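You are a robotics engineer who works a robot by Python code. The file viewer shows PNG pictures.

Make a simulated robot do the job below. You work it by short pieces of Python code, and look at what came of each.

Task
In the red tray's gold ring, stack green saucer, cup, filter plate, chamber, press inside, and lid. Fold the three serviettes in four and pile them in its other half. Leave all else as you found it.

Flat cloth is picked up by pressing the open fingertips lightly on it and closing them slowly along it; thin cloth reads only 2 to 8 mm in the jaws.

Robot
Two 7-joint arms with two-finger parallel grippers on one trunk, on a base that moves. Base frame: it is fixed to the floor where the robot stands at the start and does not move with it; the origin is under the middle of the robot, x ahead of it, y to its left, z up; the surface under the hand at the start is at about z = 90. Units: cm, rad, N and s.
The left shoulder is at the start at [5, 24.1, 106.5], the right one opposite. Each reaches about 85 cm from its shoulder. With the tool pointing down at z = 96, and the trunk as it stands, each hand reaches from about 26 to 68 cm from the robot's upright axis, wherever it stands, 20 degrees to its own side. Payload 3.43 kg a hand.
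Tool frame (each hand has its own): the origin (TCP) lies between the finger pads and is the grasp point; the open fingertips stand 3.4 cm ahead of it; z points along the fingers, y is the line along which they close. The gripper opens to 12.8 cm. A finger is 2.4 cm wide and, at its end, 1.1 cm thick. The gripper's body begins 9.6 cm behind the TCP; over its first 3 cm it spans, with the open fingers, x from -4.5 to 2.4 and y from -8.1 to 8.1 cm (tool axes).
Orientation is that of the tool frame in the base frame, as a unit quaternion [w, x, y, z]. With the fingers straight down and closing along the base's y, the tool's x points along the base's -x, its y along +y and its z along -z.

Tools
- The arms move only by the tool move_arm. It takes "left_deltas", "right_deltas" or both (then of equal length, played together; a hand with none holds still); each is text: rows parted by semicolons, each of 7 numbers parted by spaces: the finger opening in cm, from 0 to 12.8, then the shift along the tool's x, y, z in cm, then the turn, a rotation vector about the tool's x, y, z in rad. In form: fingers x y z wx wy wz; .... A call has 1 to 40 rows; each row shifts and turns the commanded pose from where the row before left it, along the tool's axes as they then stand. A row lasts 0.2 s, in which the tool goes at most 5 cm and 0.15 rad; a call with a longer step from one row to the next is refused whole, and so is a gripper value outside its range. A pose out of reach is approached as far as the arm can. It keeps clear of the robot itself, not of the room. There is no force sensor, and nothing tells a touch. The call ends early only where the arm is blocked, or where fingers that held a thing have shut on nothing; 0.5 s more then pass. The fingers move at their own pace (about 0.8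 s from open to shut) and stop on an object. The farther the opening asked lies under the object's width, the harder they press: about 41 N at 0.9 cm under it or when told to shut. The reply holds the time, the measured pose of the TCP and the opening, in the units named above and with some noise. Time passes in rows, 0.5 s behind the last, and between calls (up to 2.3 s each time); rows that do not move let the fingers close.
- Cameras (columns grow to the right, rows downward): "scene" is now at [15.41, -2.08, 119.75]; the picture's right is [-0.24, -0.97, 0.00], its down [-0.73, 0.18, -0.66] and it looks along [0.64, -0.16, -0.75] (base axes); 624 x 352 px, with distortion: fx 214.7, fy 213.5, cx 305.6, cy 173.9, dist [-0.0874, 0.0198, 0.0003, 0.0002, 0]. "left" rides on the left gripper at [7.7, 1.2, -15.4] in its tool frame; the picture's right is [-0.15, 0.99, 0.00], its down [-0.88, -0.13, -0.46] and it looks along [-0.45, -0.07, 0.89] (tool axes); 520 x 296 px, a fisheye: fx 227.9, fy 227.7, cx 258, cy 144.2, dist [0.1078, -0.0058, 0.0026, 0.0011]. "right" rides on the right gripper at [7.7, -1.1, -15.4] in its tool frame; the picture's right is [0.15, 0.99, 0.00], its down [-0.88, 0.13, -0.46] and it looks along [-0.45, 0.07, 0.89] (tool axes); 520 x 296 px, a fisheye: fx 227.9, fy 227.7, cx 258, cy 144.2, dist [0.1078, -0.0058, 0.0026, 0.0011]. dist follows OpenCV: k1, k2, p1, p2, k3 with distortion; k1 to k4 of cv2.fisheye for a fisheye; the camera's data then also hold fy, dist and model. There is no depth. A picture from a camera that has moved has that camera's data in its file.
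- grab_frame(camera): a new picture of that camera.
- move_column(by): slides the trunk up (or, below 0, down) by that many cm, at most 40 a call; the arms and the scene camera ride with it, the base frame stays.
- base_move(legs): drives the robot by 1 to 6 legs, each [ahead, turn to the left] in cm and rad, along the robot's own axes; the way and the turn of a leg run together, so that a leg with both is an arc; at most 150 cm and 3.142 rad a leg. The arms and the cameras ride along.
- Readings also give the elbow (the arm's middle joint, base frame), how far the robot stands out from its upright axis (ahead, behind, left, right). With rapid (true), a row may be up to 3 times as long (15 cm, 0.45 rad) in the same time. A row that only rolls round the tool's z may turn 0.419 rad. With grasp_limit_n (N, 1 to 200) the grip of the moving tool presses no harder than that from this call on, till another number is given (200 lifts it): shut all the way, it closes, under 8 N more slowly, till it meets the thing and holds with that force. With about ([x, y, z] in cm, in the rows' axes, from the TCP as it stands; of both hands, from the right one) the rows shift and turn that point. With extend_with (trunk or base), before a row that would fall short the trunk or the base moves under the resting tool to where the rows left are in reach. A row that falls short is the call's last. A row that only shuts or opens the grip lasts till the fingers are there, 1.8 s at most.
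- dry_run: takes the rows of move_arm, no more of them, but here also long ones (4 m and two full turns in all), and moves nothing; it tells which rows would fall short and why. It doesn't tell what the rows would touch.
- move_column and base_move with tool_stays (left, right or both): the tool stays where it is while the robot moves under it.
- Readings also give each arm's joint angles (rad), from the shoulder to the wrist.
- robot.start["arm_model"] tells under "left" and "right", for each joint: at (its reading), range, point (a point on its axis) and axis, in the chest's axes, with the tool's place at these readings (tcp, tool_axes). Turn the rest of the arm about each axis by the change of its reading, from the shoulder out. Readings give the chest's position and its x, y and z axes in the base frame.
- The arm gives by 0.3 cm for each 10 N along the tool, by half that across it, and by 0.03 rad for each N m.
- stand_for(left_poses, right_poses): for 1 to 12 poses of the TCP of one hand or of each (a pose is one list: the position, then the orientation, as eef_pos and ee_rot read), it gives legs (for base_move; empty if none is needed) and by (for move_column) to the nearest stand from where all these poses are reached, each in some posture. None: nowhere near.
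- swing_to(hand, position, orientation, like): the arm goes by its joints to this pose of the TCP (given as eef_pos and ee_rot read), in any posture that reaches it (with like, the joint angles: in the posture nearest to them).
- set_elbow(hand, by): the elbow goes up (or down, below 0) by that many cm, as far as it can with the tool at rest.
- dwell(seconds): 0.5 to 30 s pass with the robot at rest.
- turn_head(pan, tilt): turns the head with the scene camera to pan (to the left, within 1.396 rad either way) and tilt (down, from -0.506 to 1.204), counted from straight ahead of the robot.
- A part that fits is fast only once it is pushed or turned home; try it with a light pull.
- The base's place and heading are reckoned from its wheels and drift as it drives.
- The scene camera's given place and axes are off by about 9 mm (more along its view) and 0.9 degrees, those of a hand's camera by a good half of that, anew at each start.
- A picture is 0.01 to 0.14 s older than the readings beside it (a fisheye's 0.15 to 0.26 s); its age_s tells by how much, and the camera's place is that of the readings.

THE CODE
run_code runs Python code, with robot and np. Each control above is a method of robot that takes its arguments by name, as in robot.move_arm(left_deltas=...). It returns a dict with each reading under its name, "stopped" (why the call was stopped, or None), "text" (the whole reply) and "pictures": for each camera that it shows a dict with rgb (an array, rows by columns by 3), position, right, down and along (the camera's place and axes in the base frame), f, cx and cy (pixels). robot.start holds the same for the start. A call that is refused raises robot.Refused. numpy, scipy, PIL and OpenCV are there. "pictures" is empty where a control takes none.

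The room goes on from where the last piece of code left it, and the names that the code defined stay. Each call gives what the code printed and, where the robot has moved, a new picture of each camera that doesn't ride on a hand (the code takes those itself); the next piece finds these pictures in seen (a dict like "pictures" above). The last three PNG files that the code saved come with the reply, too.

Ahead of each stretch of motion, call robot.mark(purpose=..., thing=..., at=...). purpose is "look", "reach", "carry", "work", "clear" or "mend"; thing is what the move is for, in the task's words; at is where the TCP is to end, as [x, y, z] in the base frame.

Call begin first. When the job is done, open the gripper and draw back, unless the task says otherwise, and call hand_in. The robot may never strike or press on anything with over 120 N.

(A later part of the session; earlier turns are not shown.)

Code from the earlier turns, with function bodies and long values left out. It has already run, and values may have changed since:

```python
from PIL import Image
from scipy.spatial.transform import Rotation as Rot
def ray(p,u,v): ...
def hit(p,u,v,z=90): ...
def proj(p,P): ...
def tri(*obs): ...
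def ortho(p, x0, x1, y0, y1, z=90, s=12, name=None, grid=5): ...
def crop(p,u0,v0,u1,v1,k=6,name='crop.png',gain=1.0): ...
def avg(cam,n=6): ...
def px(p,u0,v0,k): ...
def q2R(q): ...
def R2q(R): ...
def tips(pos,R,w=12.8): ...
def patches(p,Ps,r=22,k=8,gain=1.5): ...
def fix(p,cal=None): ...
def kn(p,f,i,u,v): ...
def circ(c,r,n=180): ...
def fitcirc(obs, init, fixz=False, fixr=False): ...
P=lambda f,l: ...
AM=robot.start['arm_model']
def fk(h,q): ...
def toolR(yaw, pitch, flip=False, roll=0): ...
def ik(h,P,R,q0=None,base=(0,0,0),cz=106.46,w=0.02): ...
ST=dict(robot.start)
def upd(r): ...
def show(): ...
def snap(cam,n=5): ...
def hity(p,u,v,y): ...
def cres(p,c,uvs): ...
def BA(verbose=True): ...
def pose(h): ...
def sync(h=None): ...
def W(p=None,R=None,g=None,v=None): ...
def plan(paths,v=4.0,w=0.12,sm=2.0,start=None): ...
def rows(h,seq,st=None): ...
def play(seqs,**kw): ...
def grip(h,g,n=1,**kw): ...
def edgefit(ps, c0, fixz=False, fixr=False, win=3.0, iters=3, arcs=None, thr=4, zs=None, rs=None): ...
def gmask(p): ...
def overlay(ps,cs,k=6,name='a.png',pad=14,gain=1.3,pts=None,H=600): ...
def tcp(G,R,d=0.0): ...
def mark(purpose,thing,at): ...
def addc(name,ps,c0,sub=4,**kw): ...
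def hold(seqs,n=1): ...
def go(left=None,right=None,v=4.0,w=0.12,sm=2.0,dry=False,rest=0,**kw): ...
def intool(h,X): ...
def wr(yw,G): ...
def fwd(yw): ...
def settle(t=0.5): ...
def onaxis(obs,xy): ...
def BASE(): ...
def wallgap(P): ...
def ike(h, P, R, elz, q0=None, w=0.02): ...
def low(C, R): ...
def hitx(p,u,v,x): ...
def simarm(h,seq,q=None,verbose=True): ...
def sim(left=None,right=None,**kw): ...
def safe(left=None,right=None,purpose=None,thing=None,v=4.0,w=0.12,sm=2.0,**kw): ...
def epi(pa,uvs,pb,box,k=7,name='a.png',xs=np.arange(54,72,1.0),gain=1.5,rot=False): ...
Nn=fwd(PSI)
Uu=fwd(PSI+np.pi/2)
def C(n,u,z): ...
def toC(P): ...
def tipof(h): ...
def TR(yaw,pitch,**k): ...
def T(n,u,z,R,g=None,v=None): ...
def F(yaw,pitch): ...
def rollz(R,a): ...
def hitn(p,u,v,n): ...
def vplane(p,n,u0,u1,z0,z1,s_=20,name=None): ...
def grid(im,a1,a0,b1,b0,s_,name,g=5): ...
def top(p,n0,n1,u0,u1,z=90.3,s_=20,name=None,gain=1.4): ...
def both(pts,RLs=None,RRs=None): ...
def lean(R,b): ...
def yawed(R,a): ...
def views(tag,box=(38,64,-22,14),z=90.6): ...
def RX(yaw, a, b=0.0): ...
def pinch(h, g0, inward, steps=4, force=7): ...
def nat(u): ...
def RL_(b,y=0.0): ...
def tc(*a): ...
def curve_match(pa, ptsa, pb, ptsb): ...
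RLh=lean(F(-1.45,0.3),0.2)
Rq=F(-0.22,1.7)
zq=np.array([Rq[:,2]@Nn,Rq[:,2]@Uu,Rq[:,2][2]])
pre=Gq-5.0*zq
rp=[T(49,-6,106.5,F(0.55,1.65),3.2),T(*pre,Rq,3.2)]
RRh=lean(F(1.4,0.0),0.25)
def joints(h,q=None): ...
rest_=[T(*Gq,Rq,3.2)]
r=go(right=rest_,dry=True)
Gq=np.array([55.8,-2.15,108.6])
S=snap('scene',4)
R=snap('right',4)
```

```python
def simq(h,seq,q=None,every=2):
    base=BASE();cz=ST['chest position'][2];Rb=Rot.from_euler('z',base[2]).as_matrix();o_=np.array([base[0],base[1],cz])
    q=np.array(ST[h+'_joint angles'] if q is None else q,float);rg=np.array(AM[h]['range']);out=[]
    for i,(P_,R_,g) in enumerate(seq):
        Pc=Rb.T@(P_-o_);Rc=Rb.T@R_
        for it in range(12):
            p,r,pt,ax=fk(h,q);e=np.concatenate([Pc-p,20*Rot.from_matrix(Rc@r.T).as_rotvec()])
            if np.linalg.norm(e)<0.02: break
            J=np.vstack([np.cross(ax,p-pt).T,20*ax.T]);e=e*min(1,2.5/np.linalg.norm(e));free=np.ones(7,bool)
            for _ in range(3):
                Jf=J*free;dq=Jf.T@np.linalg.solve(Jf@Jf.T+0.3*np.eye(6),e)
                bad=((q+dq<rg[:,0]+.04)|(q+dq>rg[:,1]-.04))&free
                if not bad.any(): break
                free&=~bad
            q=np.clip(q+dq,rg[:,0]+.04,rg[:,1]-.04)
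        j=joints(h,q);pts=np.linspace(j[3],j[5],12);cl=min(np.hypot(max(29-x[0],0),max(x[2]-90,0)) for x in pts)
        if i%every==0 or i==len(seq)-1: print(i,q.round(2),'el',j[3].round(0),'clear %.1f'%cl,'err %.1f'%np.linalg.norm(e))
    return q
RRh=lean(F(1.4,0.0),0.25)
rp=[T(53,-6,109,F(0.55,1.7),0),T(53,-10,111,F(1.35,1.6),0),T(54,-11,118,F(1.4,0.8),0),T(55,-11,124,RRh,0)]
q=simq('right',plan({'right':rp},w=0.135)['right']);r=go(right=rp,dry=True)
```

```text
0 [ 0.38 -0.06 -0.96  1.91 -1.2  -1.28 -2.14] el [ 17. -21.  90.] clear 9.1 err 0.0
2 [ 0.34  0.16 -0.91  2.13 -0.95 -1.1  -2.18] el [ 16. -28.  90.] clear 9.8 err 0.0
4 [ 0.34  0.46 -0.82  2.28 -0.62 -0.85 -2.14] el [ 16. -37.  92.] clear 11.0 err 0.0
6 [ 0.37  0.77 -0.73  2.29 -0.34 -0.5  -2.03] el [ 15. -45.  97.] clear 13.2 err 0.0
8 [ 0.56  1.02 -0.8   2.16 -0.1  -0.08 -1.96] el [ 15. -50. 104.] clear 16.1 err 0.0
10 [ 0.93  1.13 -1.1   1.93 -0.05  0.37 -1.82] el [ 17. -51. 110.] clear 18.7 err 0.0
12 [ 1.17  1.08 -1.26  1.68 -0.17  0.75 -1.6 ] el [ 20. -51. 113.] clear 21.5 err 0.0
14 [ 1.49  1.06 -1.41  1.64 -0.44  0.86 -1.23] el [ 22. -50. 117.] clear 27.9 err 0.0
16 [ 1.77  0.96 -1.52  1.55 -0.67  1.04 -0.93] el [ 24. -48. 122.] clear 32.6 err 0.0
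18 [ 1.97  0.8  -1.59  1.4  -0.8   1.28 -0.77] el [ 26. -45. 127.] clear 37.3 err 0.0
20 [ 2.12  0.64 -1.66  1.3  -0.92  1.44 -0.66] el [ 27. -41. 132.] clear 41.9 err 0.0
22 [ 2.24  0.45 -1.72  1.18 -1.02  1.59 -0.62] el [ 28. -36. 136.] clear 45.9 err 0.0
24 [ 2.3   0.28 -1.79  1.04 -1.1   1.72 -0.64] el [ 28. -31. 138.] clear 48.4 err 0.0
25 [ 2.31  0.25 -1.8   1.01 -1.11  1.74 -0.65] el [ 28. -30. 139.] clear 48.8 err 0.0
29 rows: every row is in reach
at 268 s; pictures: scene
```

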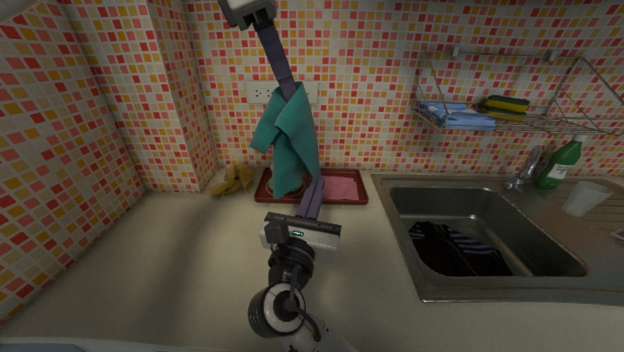

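```python
rp=[T(53,-6,109,F(0.55,1.7),0),T(53,-10,111,F(1.35,1.6),0),T(54,-12,118,F(1.4,0.8),0),T(55,-13,124,RRh,0)]
RL2=lean(F(-1.45,0.6),0.15)
lp=[T(55,2,125.3,RLh,0),T(55,1,124,RLh,0),T(55,3.5,121.5,lean(F(-1.45,0.45),0.18),0),T(55,5,118,RL2,0)]
after=[T(54,9,122,RL2,3.2),T(53,10,112,F(-1.4,0.9),3.2),T(53,3,101.5,F(-1.35,1.3),3.2)]
sim(left=lp+after)
for pit in (1.05,1.3,1.5):
    print(pit);sim(left=lp+after[:2]+[T(55,-3,101.5,F(-1.35,pit),3.2),T(55,-10,101.5,F(-1.35,pit),3.2)])
```

```text
left maxerr 0.02 gap min 7.4 end 8.3 elbow [ 37.  42. 110.] q [ 1.1   0.9  -1.24  1.68 -0.73  0.66 -1.22] margins [0.8  0.62 1.07 0.82 1.71 0.33 1.78]
1.05
left maxerr 0.02 gap min 8.7 end 17.8 elbow [ 45.  31. 115.] q [ 1.46  0.51 -1.52  1.55 -1.17  0.59 -0.59] margins [0.8  0.62 1.04 0.88 1.7  0.33 2.25]
1.3
left maxerr 0.02 gap min 8.4 end 16.4 elbow [ 43.  33. 109.] q [ 1.22  0.56 -1.38  1.56 -0.93  0.46 -0.99] margins [0.8  0.62 1.07 0.86 1.71 0.33 1.95]
1.5
left maxerr 0.02 gap min 8.0 end 17.3 elbow [ 40.  32. 104.] q [ 0.98  0.53 -1.18  1.51 -0.71  0.49 -1.38] margins [0.8  0.62 1.07 0.86 1.71 0.33 1.59]
at 268 s; pictures: none, as the robot has not moved
```

```python
RL2=lean(F(-1.45,0.5),0.1)
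lp=[T(55,2,125.3,RLh,0),T(55,1,124,RLh,0),T(55,3.5,121.5,lean(F(-1.45,0.4),0.15),0),T(55.5,4.5,117.5,RL2,0)]
ok=safe(lp,rp,purpose='work',thing='teal serviette',v=3.0,w=0.135)
print(ST['right_joint angles'])
S1=snap('scene',2)
if ok:
    mark('clear','teal serviette',tcp(C(56,7.5,122),RL2))
    grip('left',3.2,n=2)
    ok=safe(left=[T(55.5,7.0,122,RL2,3.2)],v=2.5,rest=6)
S=snap('scene',6);R=snap('right',4);L=snap('left',4)
Image.fromarray(np.hstack([crop(p,250,50,420,290,4,None,1.8) for p in (S1,S)])).save('a.png')
Image.fromarray(np.hstack([crop(L,140,0,380,240,4,None,1.8),crop(R,140,0,380,240,4,None,1.8)])).save('c.png')
```

```text
left maxerr 0.01 gap min 19.1 end 19.1 elbow [ 43.  30. 129.] q [ 1.96  0.47 -1.46  1.23 -1.1   1.47 -0.62] margins [0.79 0.61 1.06 0.9  1.71 0.31 2.37]
right maxerr 0.03 gap min 76.1 end 86.8 elbow [ 30. -36. 138.] q [ 2.31  0.3  -1.79  1.05 -1.13  1.75 -0.66] margins [0.66 0.34 0.78 0.21 1.66 0.26 0.82]
26 rows: every row is in reach
left n 26 at [ 62.58  -2.81 120.4 ] err [ 0.13  0.1  -0.05] rot err 0.007 w 0.23 elbow [43.0, 30.5, 129.7]
right n 26 at [ 59.16 -21.75 127.22] err [ 0.1  -0.01 -0.07] rot err 0.007 w 0.19 elbow [30.6, -36.4, 138.2]
[2.292, 0.295, -1.756, 1.04, -1.162, 1.765, -0.656]
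left n 2 at [ 62.48  -2.8  120.41] err [ 0.03  0.11 -0.04] rot err 0.007 w 3.19 elbow [42.9, 30.5, 129.7]
left maxerr 0.01 gap min 19.0 end 19.3 elbow [ 42.  30. 132.] q [ 2.04  0.46 -1.46  1.11 -1.05  1.58 -0.68] margins [0.93 0.86 1.08 1.07 1.78 0.43 2.32]
5 rows: every row is in reach
left n 11 at [ 62.9   -0.34 124.88] err [ 0.12  0.09 -0.07] rot err 0.007 w 3.19 elbow [42.2, 30.3, 131.4]
at 279 s; pictures: scene, a.png, c.png
```

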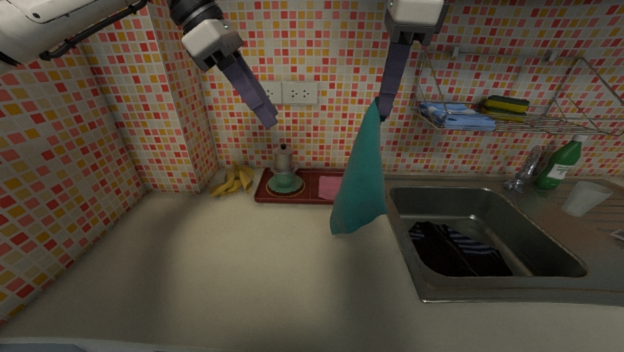

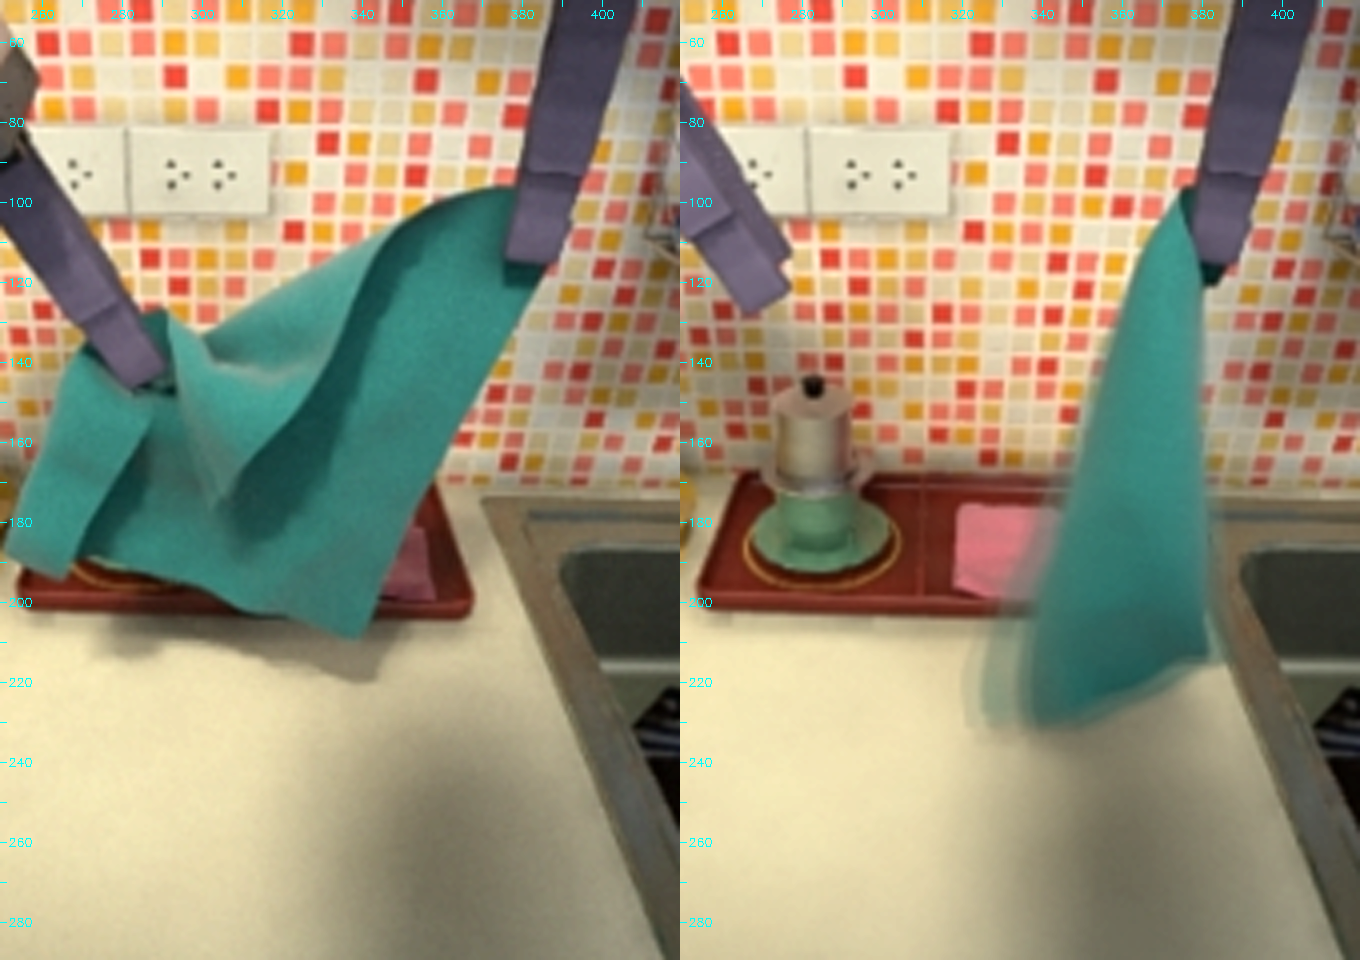

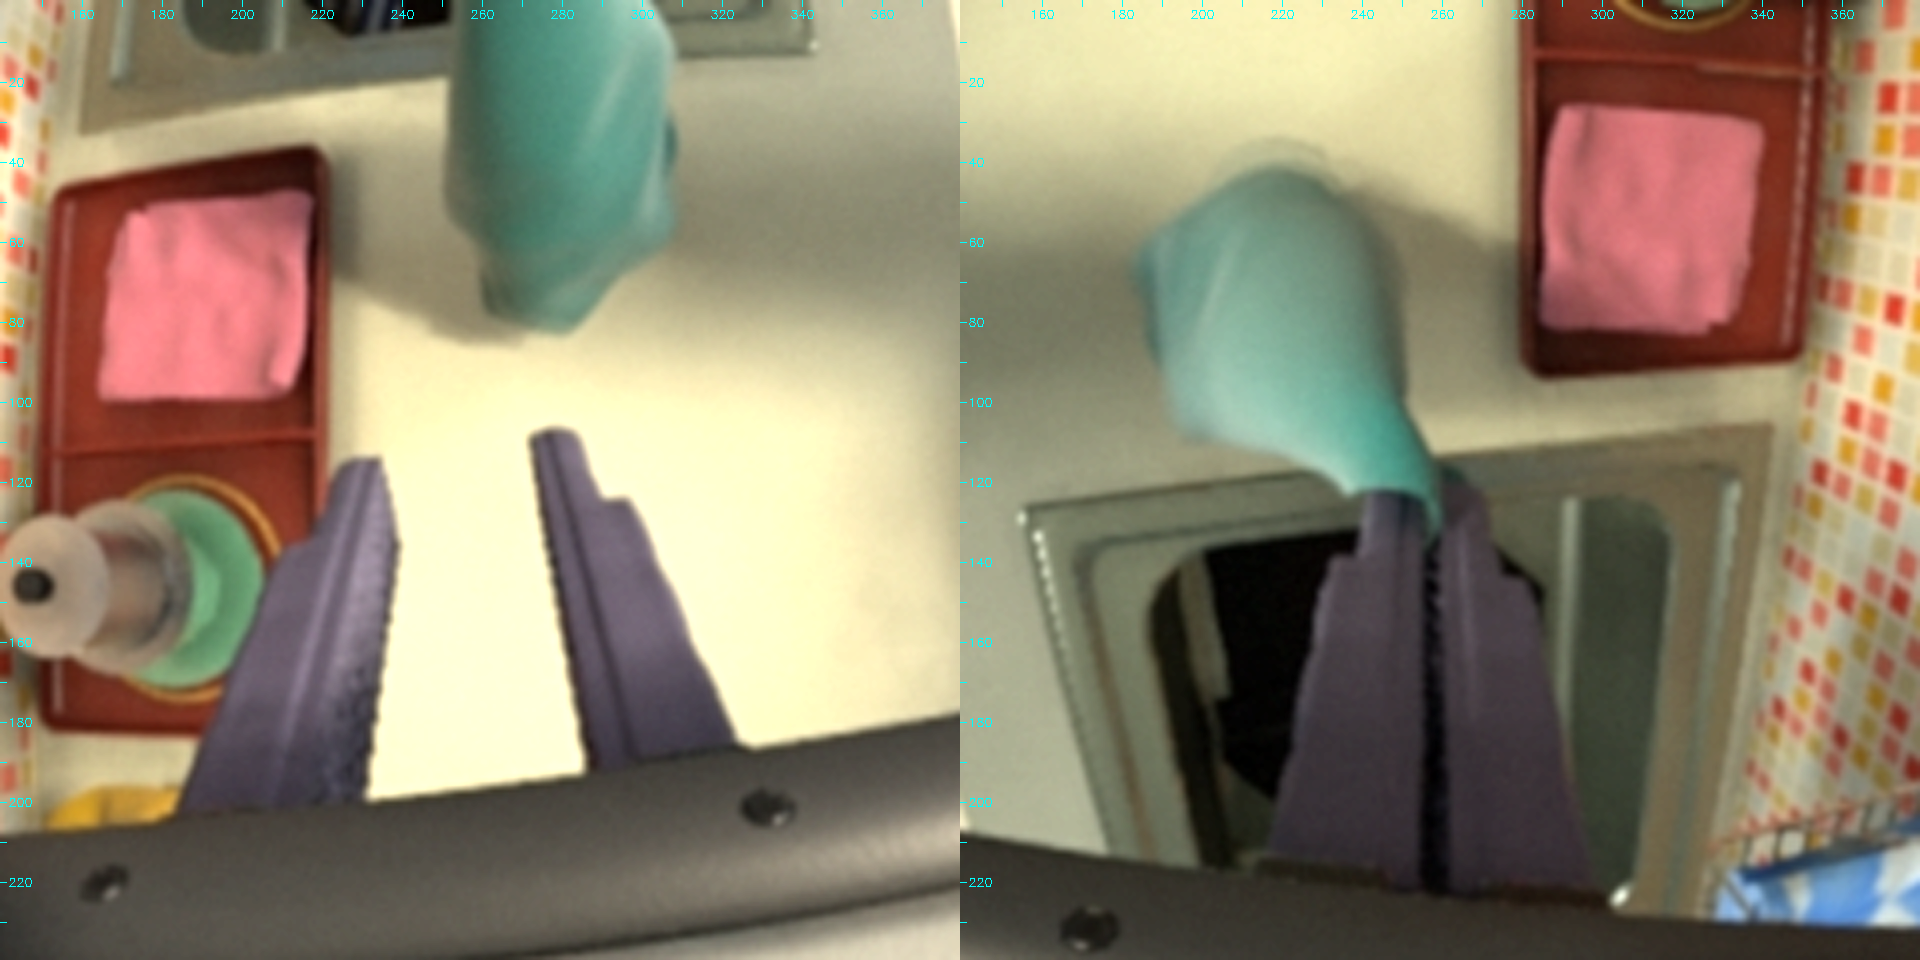

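```python
settle(1.5)
S=snap('scene',6);R=snap('right',4);L=snap('left',4)
Image.fromarray(np.hstack([crop(S,310,80,410,260,6,None,1.8),crop(L,220,0,340,180,6,None,1.5),crop(R,160,0,280,180,6,None,1.5)])).save('c.png')
```

```text
at 283 s; pictures: scene
```

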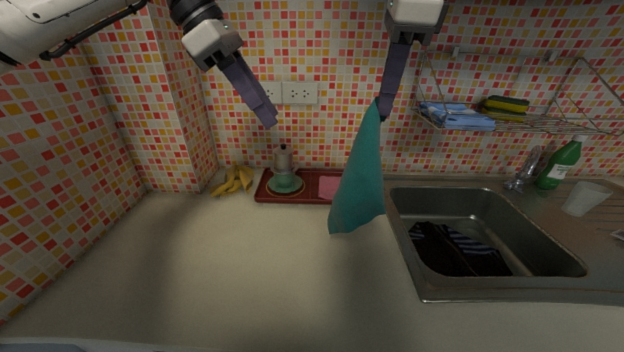

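```python
_=crop(S,310,80,410,260,6,'a.png',1.8)
Image.fromarray(np.hstack([crop(L,220,0,340,140,6,None,1.5),crop(R,160,0,280,140,6,None,1.5)])).save('b.png')
```

```text
at 283 s; pictures: a.png, b.png
```

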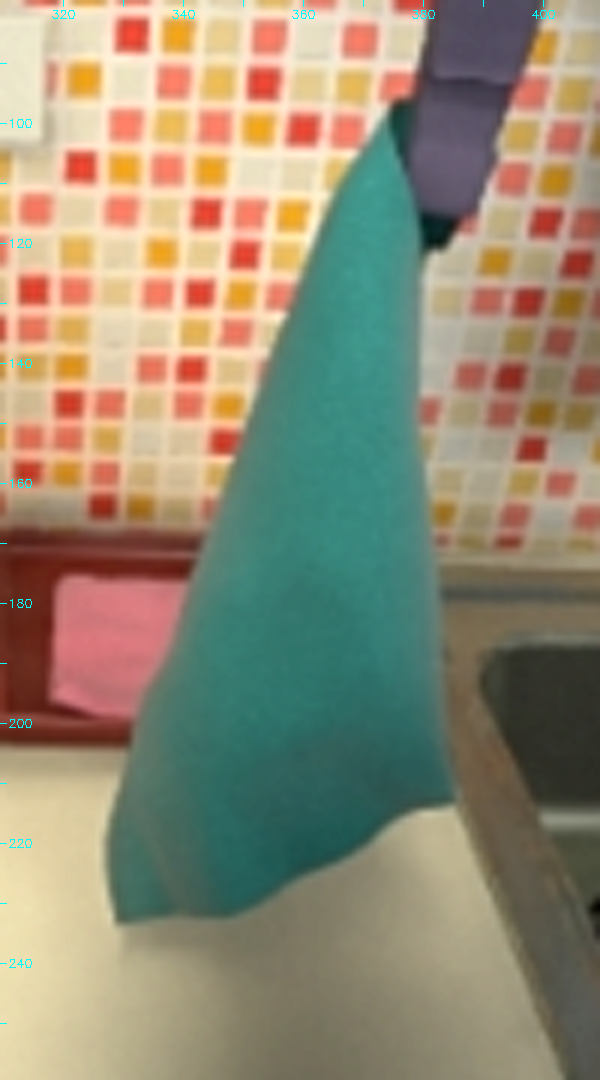

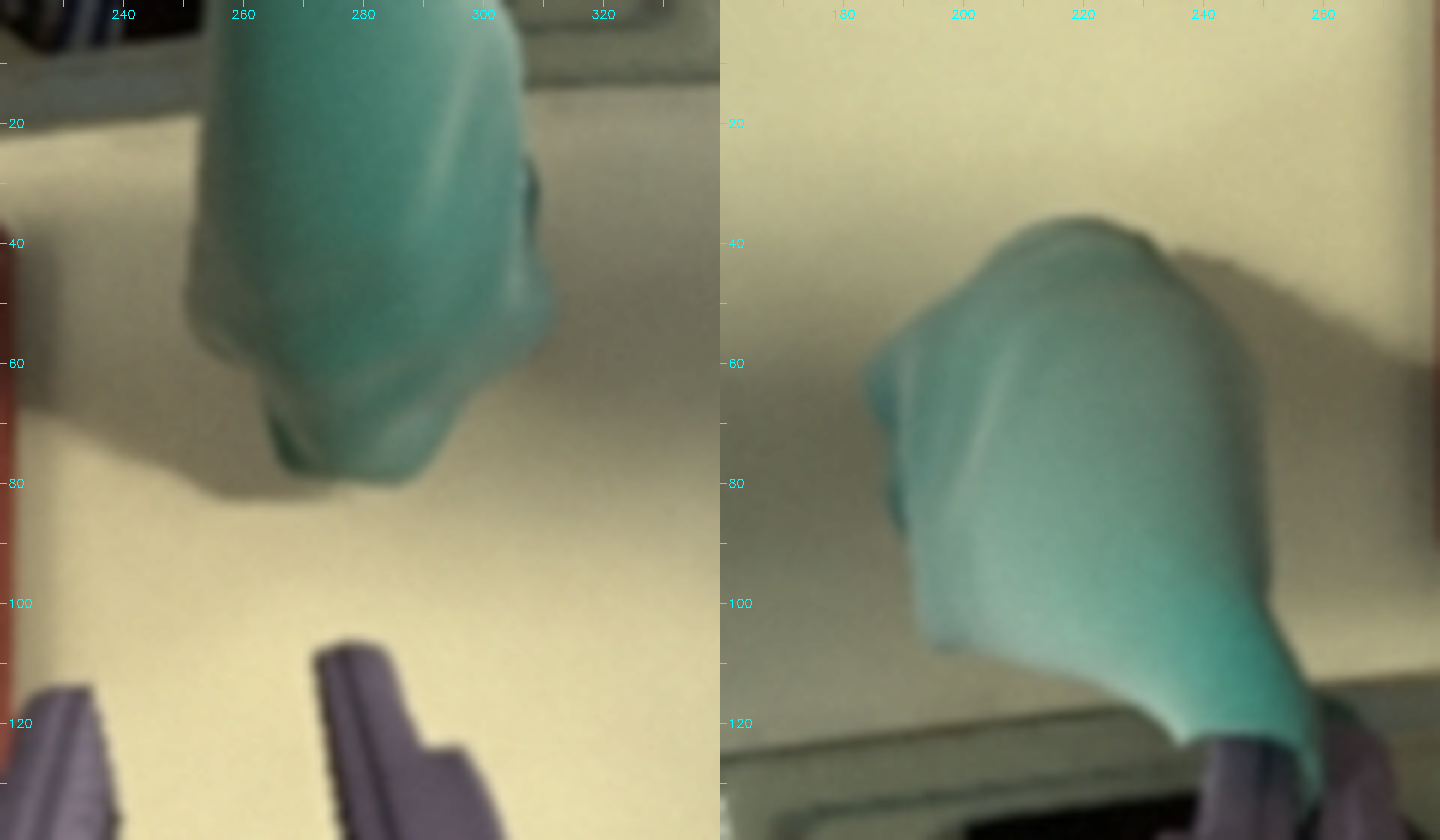

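```python
for z in (99,100,101,102): print(z,toC(hit(S,386,213,z)).round(1),proj(L,[hit(S,386,213,z)]).round(0),proj(R,[hit(S,386,213,z)]).round(0))
for obs in [[(S,348,232),(L,311,52),(R,184,62)],[(S,329,233),(L,268,78)]]:
    r=tri(*obs);print(toC(r[0]).round(1),r[1])
for y,pos in [(-1.35,(60,-7,101.5)),(-1.0,(58,-7,101.5)),(-0.7,(57,-7,101.5))]:
    Rg=F(y,1.3);d=np.array([Rg[:,2]@Nn,Rg[:,2]@Uu,Rg[2,2]]);print(y)
    sim(left=[T(58,3,111,F((y-1.45)/2,0.85),3.2),T(*(np.array(pos)-8*d),Rg,3.2),T(*pos,Rg,3.2)])
```

```text
99 [ 55.8 -18.9  99. ] [[272.  13.]] [[230. 110.]]
100 [ 54.7 -18.4 100. ] [[277.  12.]] [[225. 110.]]
101 [ 53.6 -17.9 101. ] [[282.  10.]] [[219. 109.]]
102 [ 52.5 -17.4 102. ] [[287.   9.]] [[213. 109.]]
[ 48.3  -8.7 100.2] [0.18, 0.13, 0.11]
[57.8 -6.4 89.8] [0.82, 0.82]
-1.35
left maxerr 0.02 gap min 12.2 end 17.9 elbow [ 43.  31. 108.] q [ 1.18  0.51 -1.25  1.33 -0.85  0.66 -1.15] margins [0.96 0.89 1.12 1.05 1.81 0.47 1.85]
-1.0
left maxerr 0.02 gap min 8.3 end 14.2 elbow [ 42.  35. 110.] q [ 1.22  0.65 -1.44  1.79 -2.33  0.28  0.49] margins [0.96 0.89 0.93 0.53 0.53 0.47 2.35]
-0.7
left maxerr 0.03 gap min 9.4 end 31.2 elbow [28. 20. 90.] q [ 0.38  0.04 -0.52  1.99 -2.82  0.99 -0.02] margins [0.95 0.44 0.88 0.27 0.04 0.47 1.85]
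at 283 s; pictures: none, as the robot has not moved
```

```python
def RRy(d,b=0.25): return lean(F(1.4+d,0.0),b)
Rg=F(-1.25,1.35);dg=np.array([Rg[:,2]@Nn,Rg[:,2]@Uu,Rg[2,2]])
Bx=np.array([58.2,-9.0,104.5])
rp=[T(55,-13,124.7,RRy(-1.1),0),T(55,-13,125.2,RRy(-2.2),0),T(55,-13,125.5,RRy(-3.25),0)]
lp=[T(56.5,5,117,F(-1.42,0.7),3.2),T(57,2.5,110,F(-1.35,1.0),3.2),T(*(Bx-9.5*dg),Rg,3.2)]
ok=safe(lp,rp,purpose='reach',thing='teal serviette',v=3.0,w=0.14,sm=3)
if ok: settle(1.0)
S=snap('scene',6);R=snap('right',4);L=snap('left',4)
Image.fromarray(np.hstack([crop(S,320,80,420,260,6,None,1.8),crop(L,170,0,350,180,6,None,1.5)])).save('a.png')
_=crop(R,160,0,360,150,5,'b.png',1.5);print(ST['right_joint angles'],ST['left_joint angles'])
```

```text
left maxerr 0.02 gap min 9.5 end 9.5 elbow [ 39.  40. 111.] q [ 1.18  0.84 -1.24  1.74 -0.89  0.5  -0.96] margins [0.94 0.87 1.11 0.77 1.81 0.43 2.04]
right maxerr 0.01 gap min 84.4 end 84.4 elbow [ 28. -34. 142.] q [ 2.48  0.21 -2.14  0.98 -0.83  1.64  2.46] margins [0.49 0.61 0.43 0.95 1.7  0.24 0.54]
NOT MOVED: model
[2.292, 0.297, -1.756, 1.042, -1.161, 1.763, -0.656] [2.032, 0.471, -1.454, 1.114, -1.059, 1.576, -0.675]
at 283 s; pictures: a.png, b.png
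```

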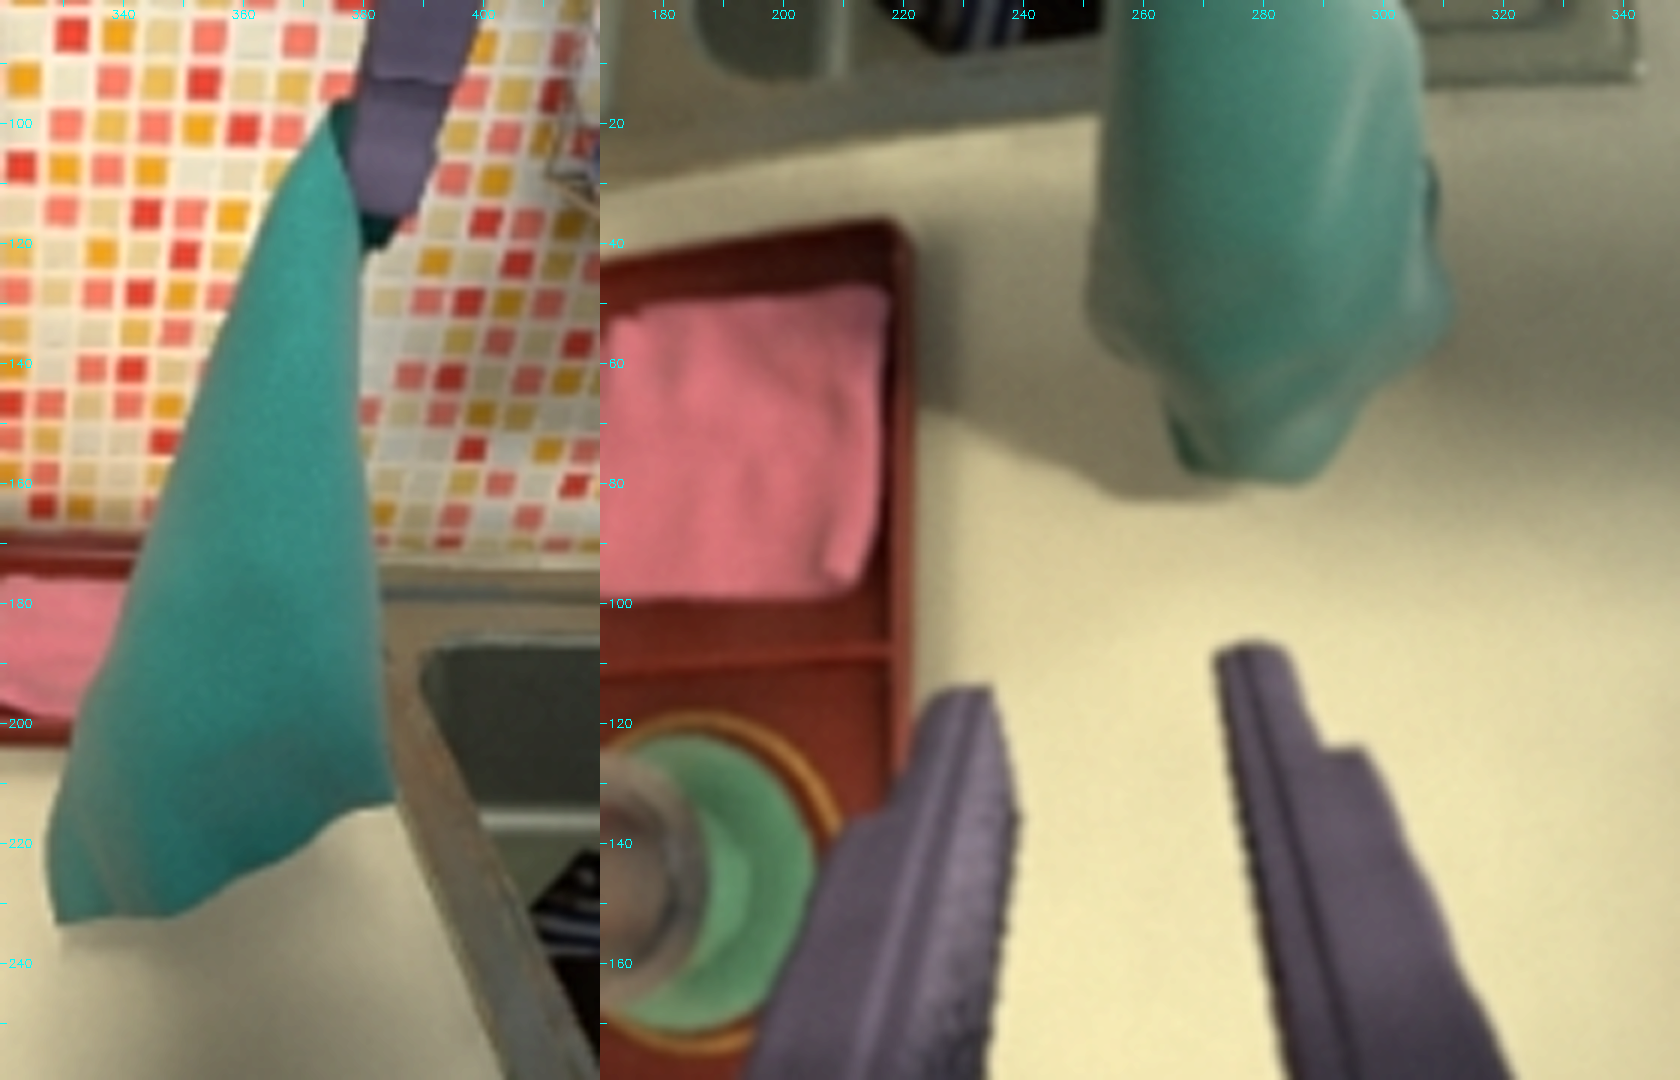

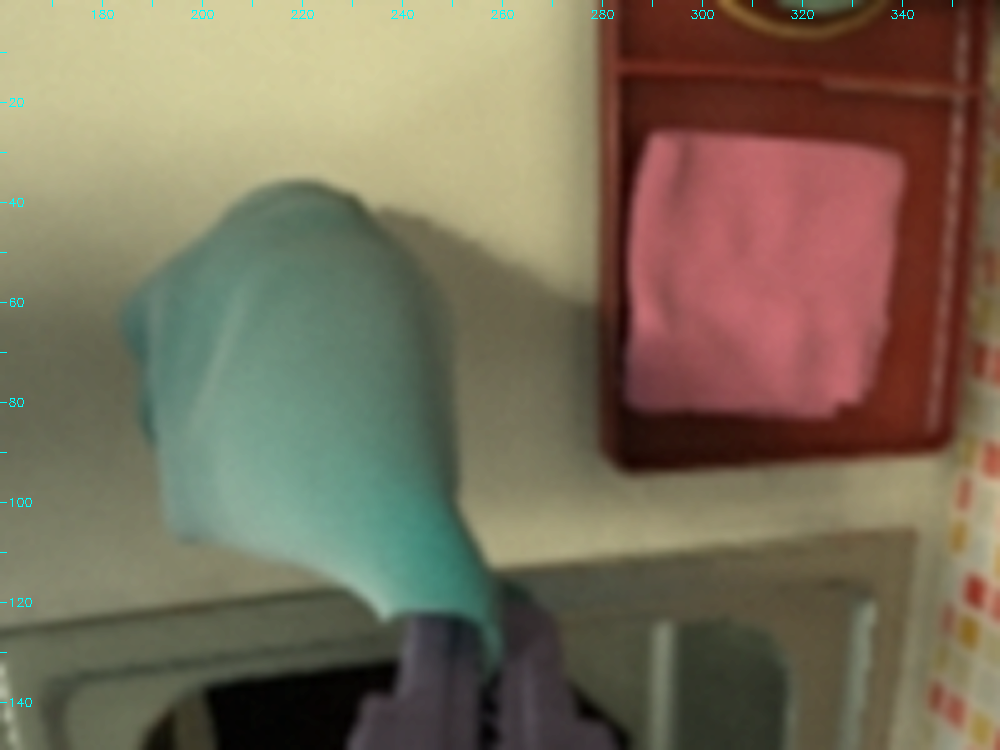

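```python
Rg=F(-1.3,1.3);dg=np.array([Rg[:,2]@Nn,Rg[:,2]@Uu,Rg[2,2]])
Bx=np.array([60.0,-11.0,104.5])
rp=[T(55.5,-13.5,124.7,RRy(-1.1),0),T(56,-14.3,125.2,RRy(-2.2),0),T(56.5,-15,125.5,RRy(-3.25),0)]
lp=[T(57,4.5,117,F(-1.42,0.7),3.2),T(58,1.5,111,F(-1.35,1.0),3.2),T(*(Bx-9.5*dg),Rg,3.2)]
ok=safe(lp,rp,purpose='reach',thing='teal serviette',v=3.0,w=0.14,sm=3)
if ok: settle(1.0)
S=snap('scene',6);R=snap('right',4);L=snap('left',4)
Image.fromarray(np.hstack([crop(S,330,80,430,260,6,None,1.8),crop(L,170,0,350,180,6,None,1.5)])).save('a.png')
_=crop(R,160,0,360,150,5,'b.png',1.5);print(ST['right_joint angles'],ST['left_joint angles'])
```

```text
left maxerr 0.03 gap min 12.2 end 12.3 elbow [ 41.  37. 111.] q [ 1.26  0.72 -1.25  1.58 -0.9   0.62 -0.95] margins [0.94 0.87 1.11 0.93 1.81 0.43 2.06]
right maxerr 0.01 gap min 84.7 end 84.7 elbow [ 28. -34. 141.] q [ 2.45  0.22 -2.13  0.92 -0.86  1.66  2.4 ] margins [0.52 0.62 0.43 0.88 1.7  0.24 0.6 ]
27 rows: every row is in reach
left n 27 at [ 63.45  -8.22 108.03] err [0.03 0.   0.08] rot err 0.008 w 3.19 elbow [41.2, 37.4, 111.6]
right n 27 at [ 60.37 -23.99 128.63] err [ 0.09 -0.07 -0.16] rot err 0.003 w 0.19 elbow [28.5, -34.1, 141.2]
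[2.438, 0.22, -2.124, 0.916, -0.871, 1.66, 2.403] [1.26, 0.726, -1.257, 1.583, -0.897, 0.611, -0.939]
at 292 s; pictures: scene, a.png, b.png
```

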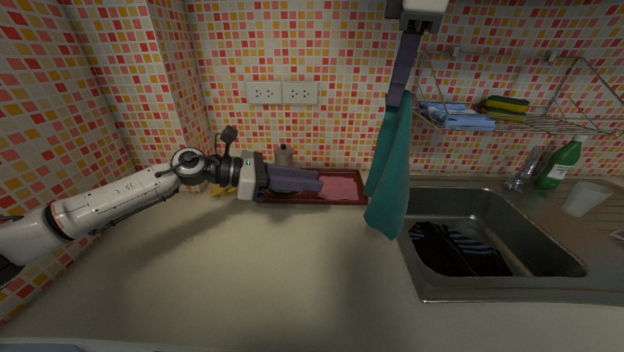

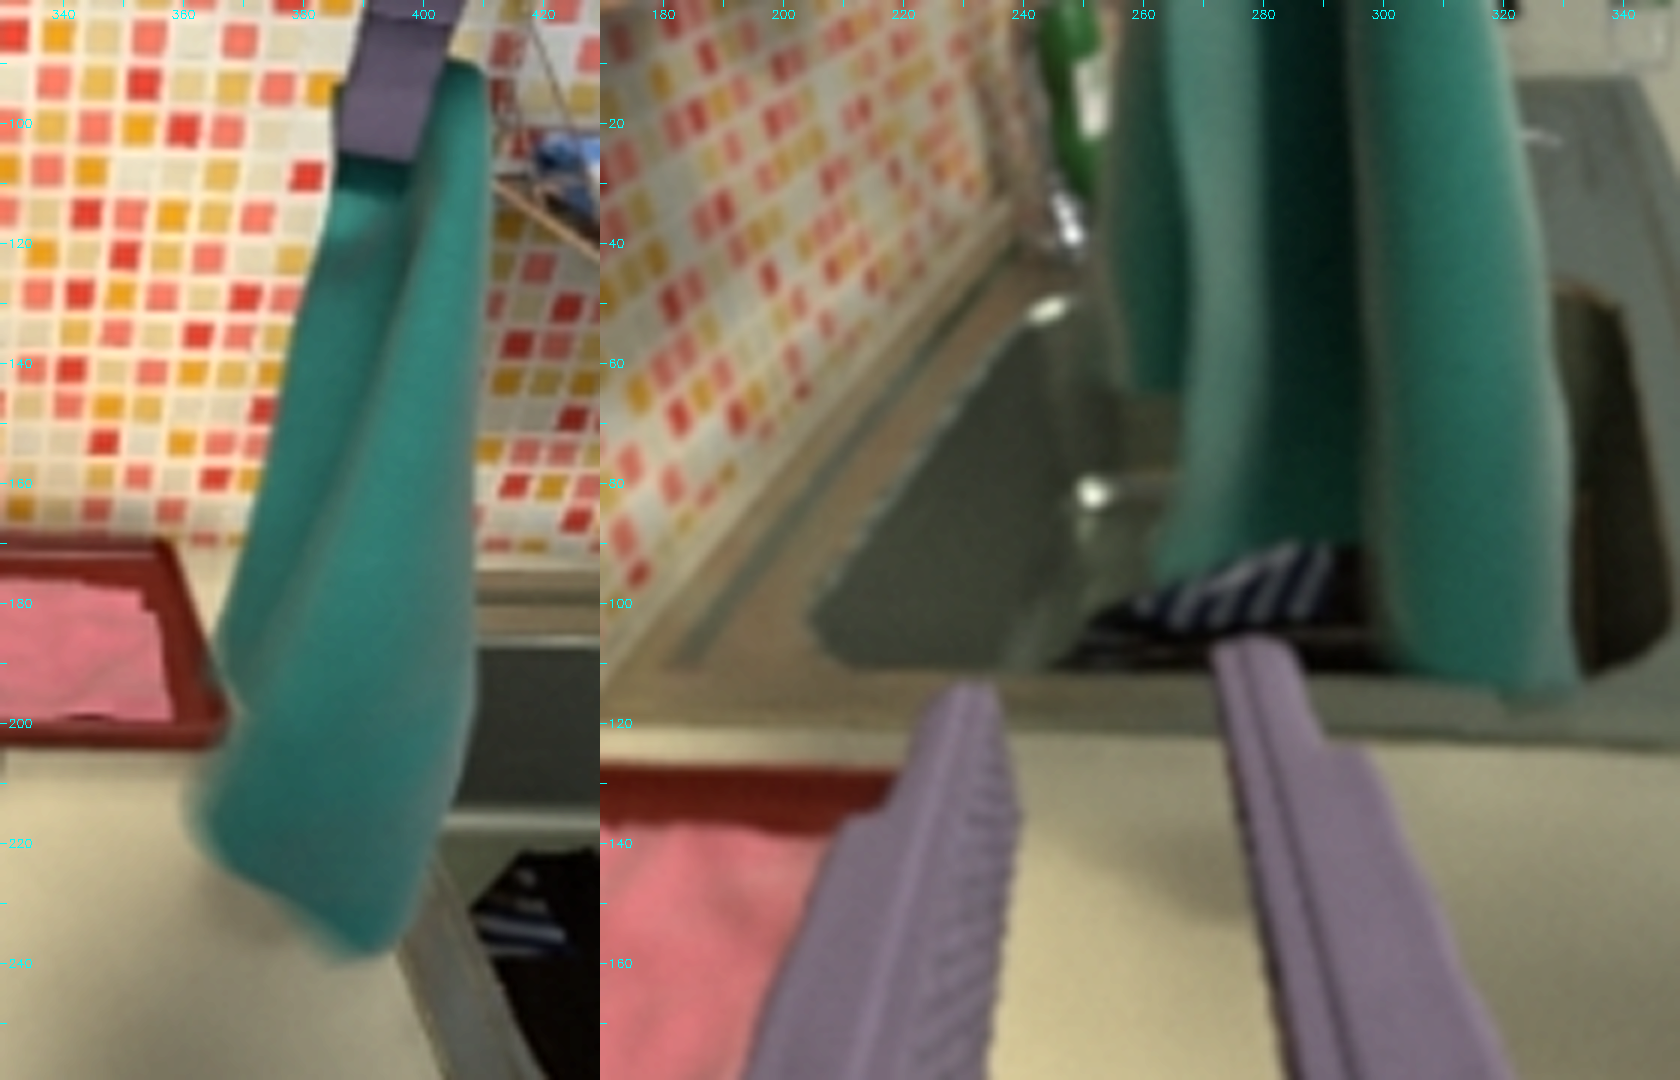

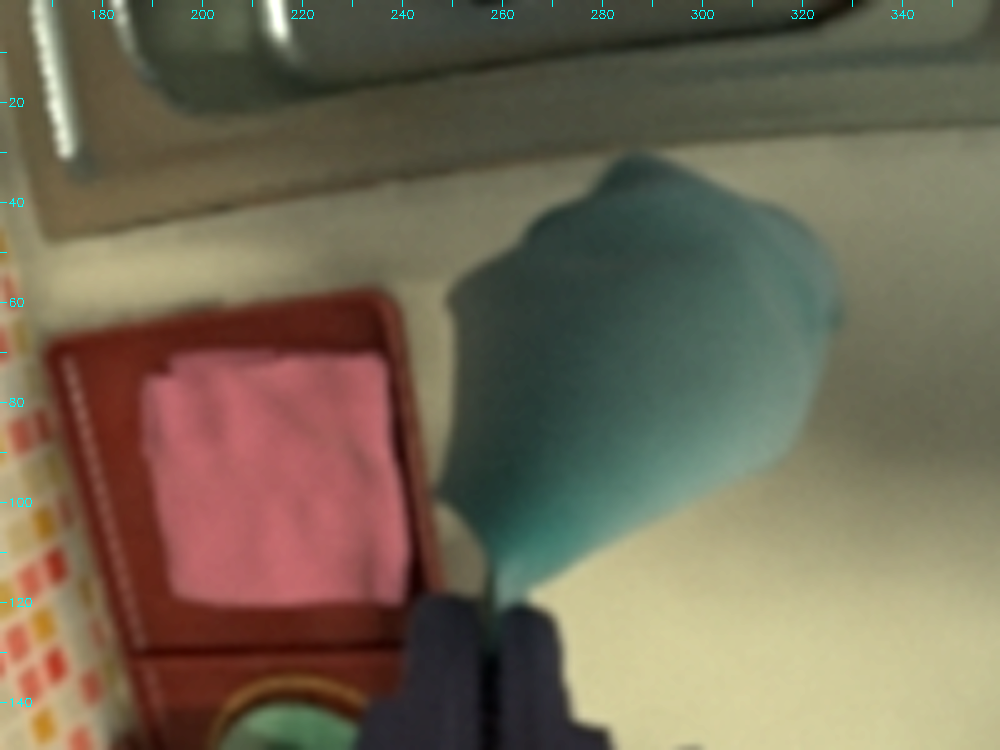

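```python
S=snap('scene',6);R=snap('right',4);L=snap('left',6)
Image.fromarray(np.hstack([crop(S,345,130,425,250,8,None,2.2),crop(L,235,10,345,130,8,None,1.8)])).save('a.png')
_=crop(R,220,10,350,130,7,'b.png',1.5)
print(toC(L['position']).round(1),toC(R['position']).round(1))
```

```text
[ 51.9  13.6 119.8] [ 50.8 -23.1 142.9]
at 292 s; pictures: a.png, b.png
```

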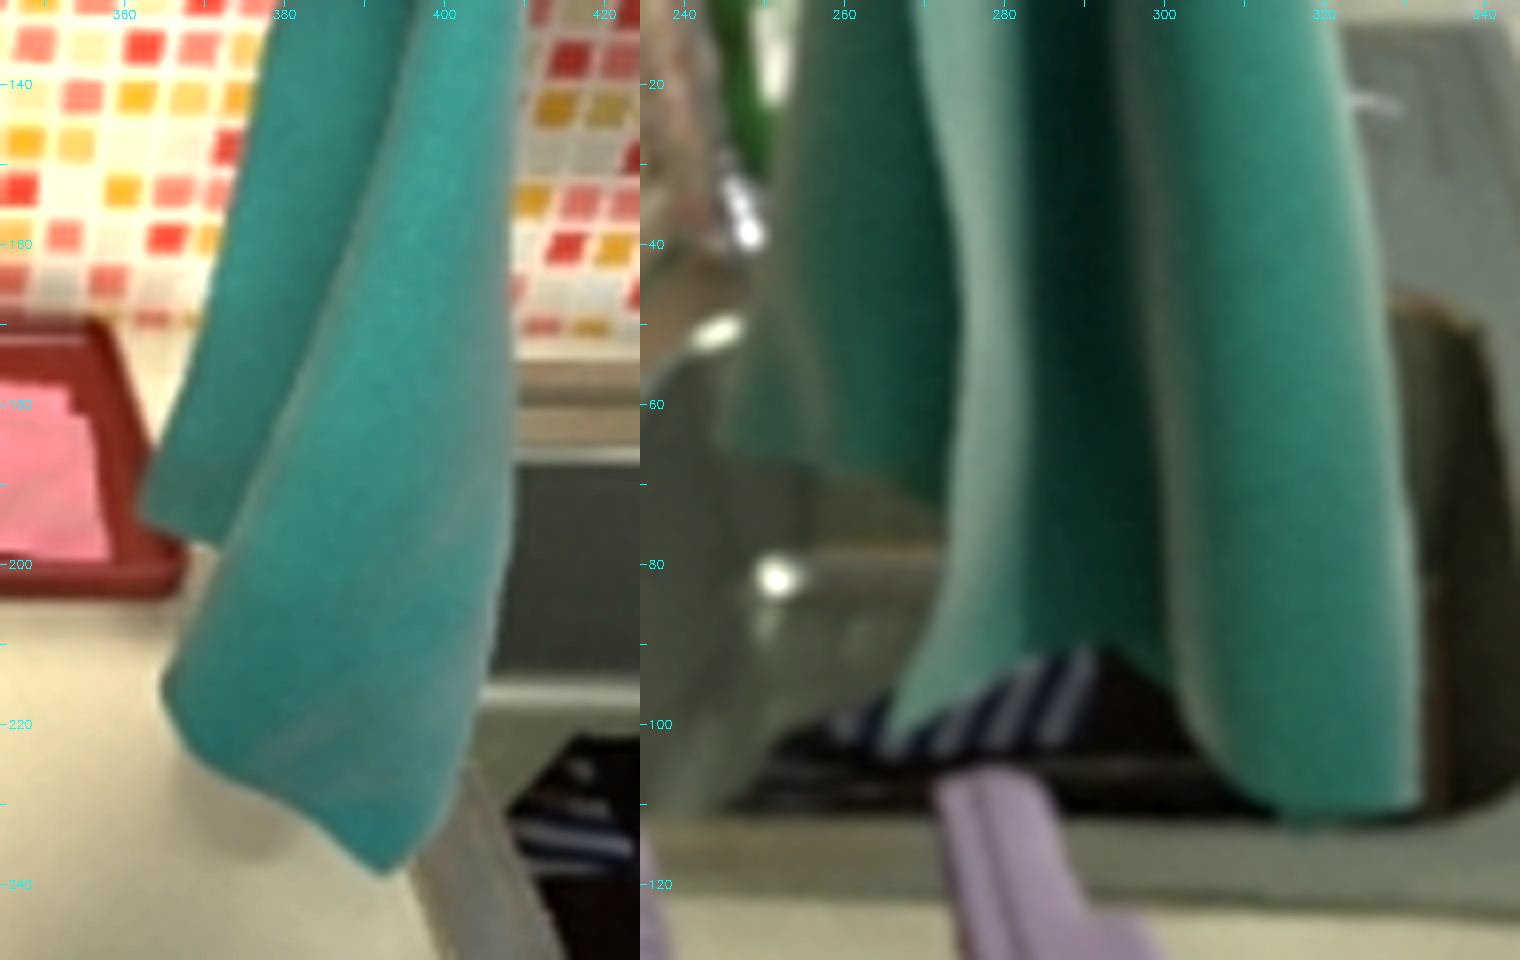

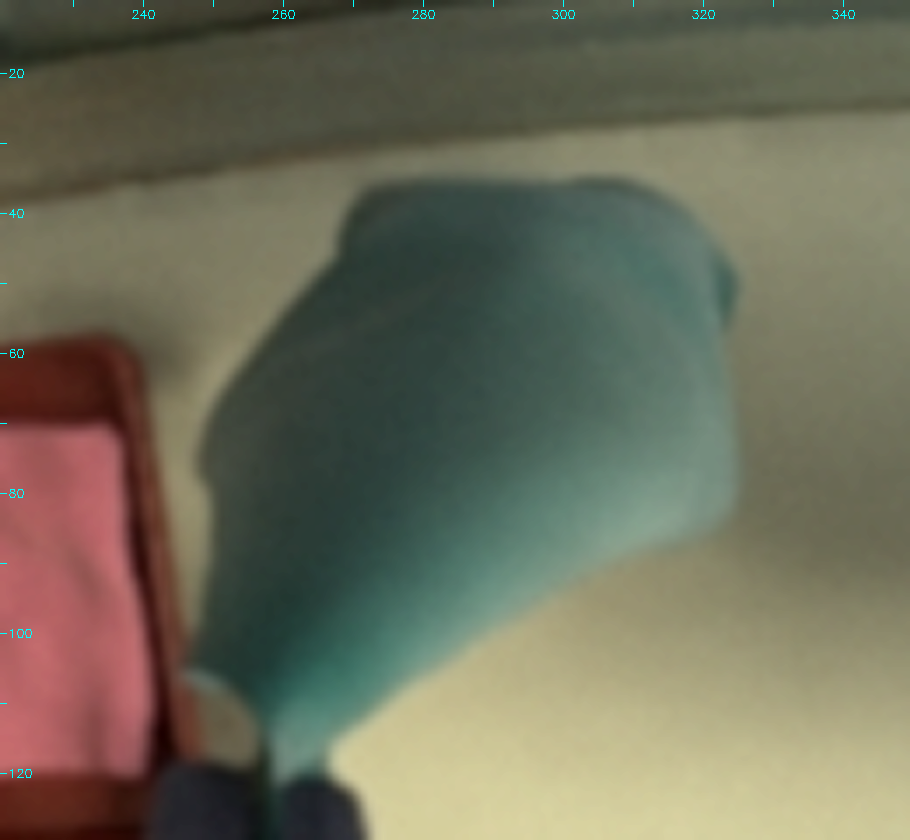

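```python
for nm,obs in [('D',[(S,361.5,194),(L,265.5,102.5)]),('B',[(L,243.5,66),(R,248,77)]),('B2',[(L,243.5,66),(R,268,42)]),('bottom',[(S,392.5,239),(L,318,113)])]:
    r=tri(*obs);print(nm,toC(r[0]).round(1),r[1])
print('E2');curve_match(S,[(365,183),(370,169),(374,152),(378,131)],L,[(265.5,102.5),(271,86),(274,66),(274.5,48),(272,30),(268,10),(266,0)])
print('D bottom');curve_match(S,[(366,196),(372,198)],L,[(265.5,102.5),(275,96),(285,91),(293,90)])
print('B bottom');curve_match(L,[(250,67),(258,69),(266,71),(272,73)],R,[(248,77),(250,66),(257,56),(268,46),(269,38),(275,35)])
S2=snap('scene',3);L2=snap('left',3)
Image.fromarray(np.hstack([crop(S2,345,130,425,250,8,None,2.2),crop(L2,235,10,345,130,8,None,1.8)])).save('a.png')
```

```text
D [ 59.5 -13.1 102. ] [0.01, 0.01]
B [ 62.8 -16.3 106.3] [0.06, 0.06]
B2 [ 61.8 -20.9 104. ] [2.65, 2.65]
bottom [ 51.9 -20.6  94.6] [0.33, 0.33]
E2
(365, 183) [ 57.9 -13.  106.4] 0.0 [273.  75.]
(370, 169) [ 57.4 -13.4 110.5] 0.01 [274.  43.]
(374, 152) [ 57.7 -13.7 114.6] 0.01 [268.   9.]
(378, 131) [ 58.4 -14.  117.2] 1.72 [266.   0.]
D bottom
(366, 196) [ 59.8 -14.5 101.1] 0.0 [266. 102.]
(372, 198) [ 58.8 -15.7 101.3] 0.0 [274.  97.]
B bottom
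(250, 67) [ 62.4 -18.  105.3] 0.0 [250.  66.]
(258, 69) [ 61.6 -19.1 104.4] 0.01 [255.  58.]
(266, 71) [ 60.6 -20.  103.6] 0.01 [262.  52.]
(272, 73) [ 59.7 -20.7 102.9] 0.01 [267.  47.]
at 292 s; pictures: a.png
```

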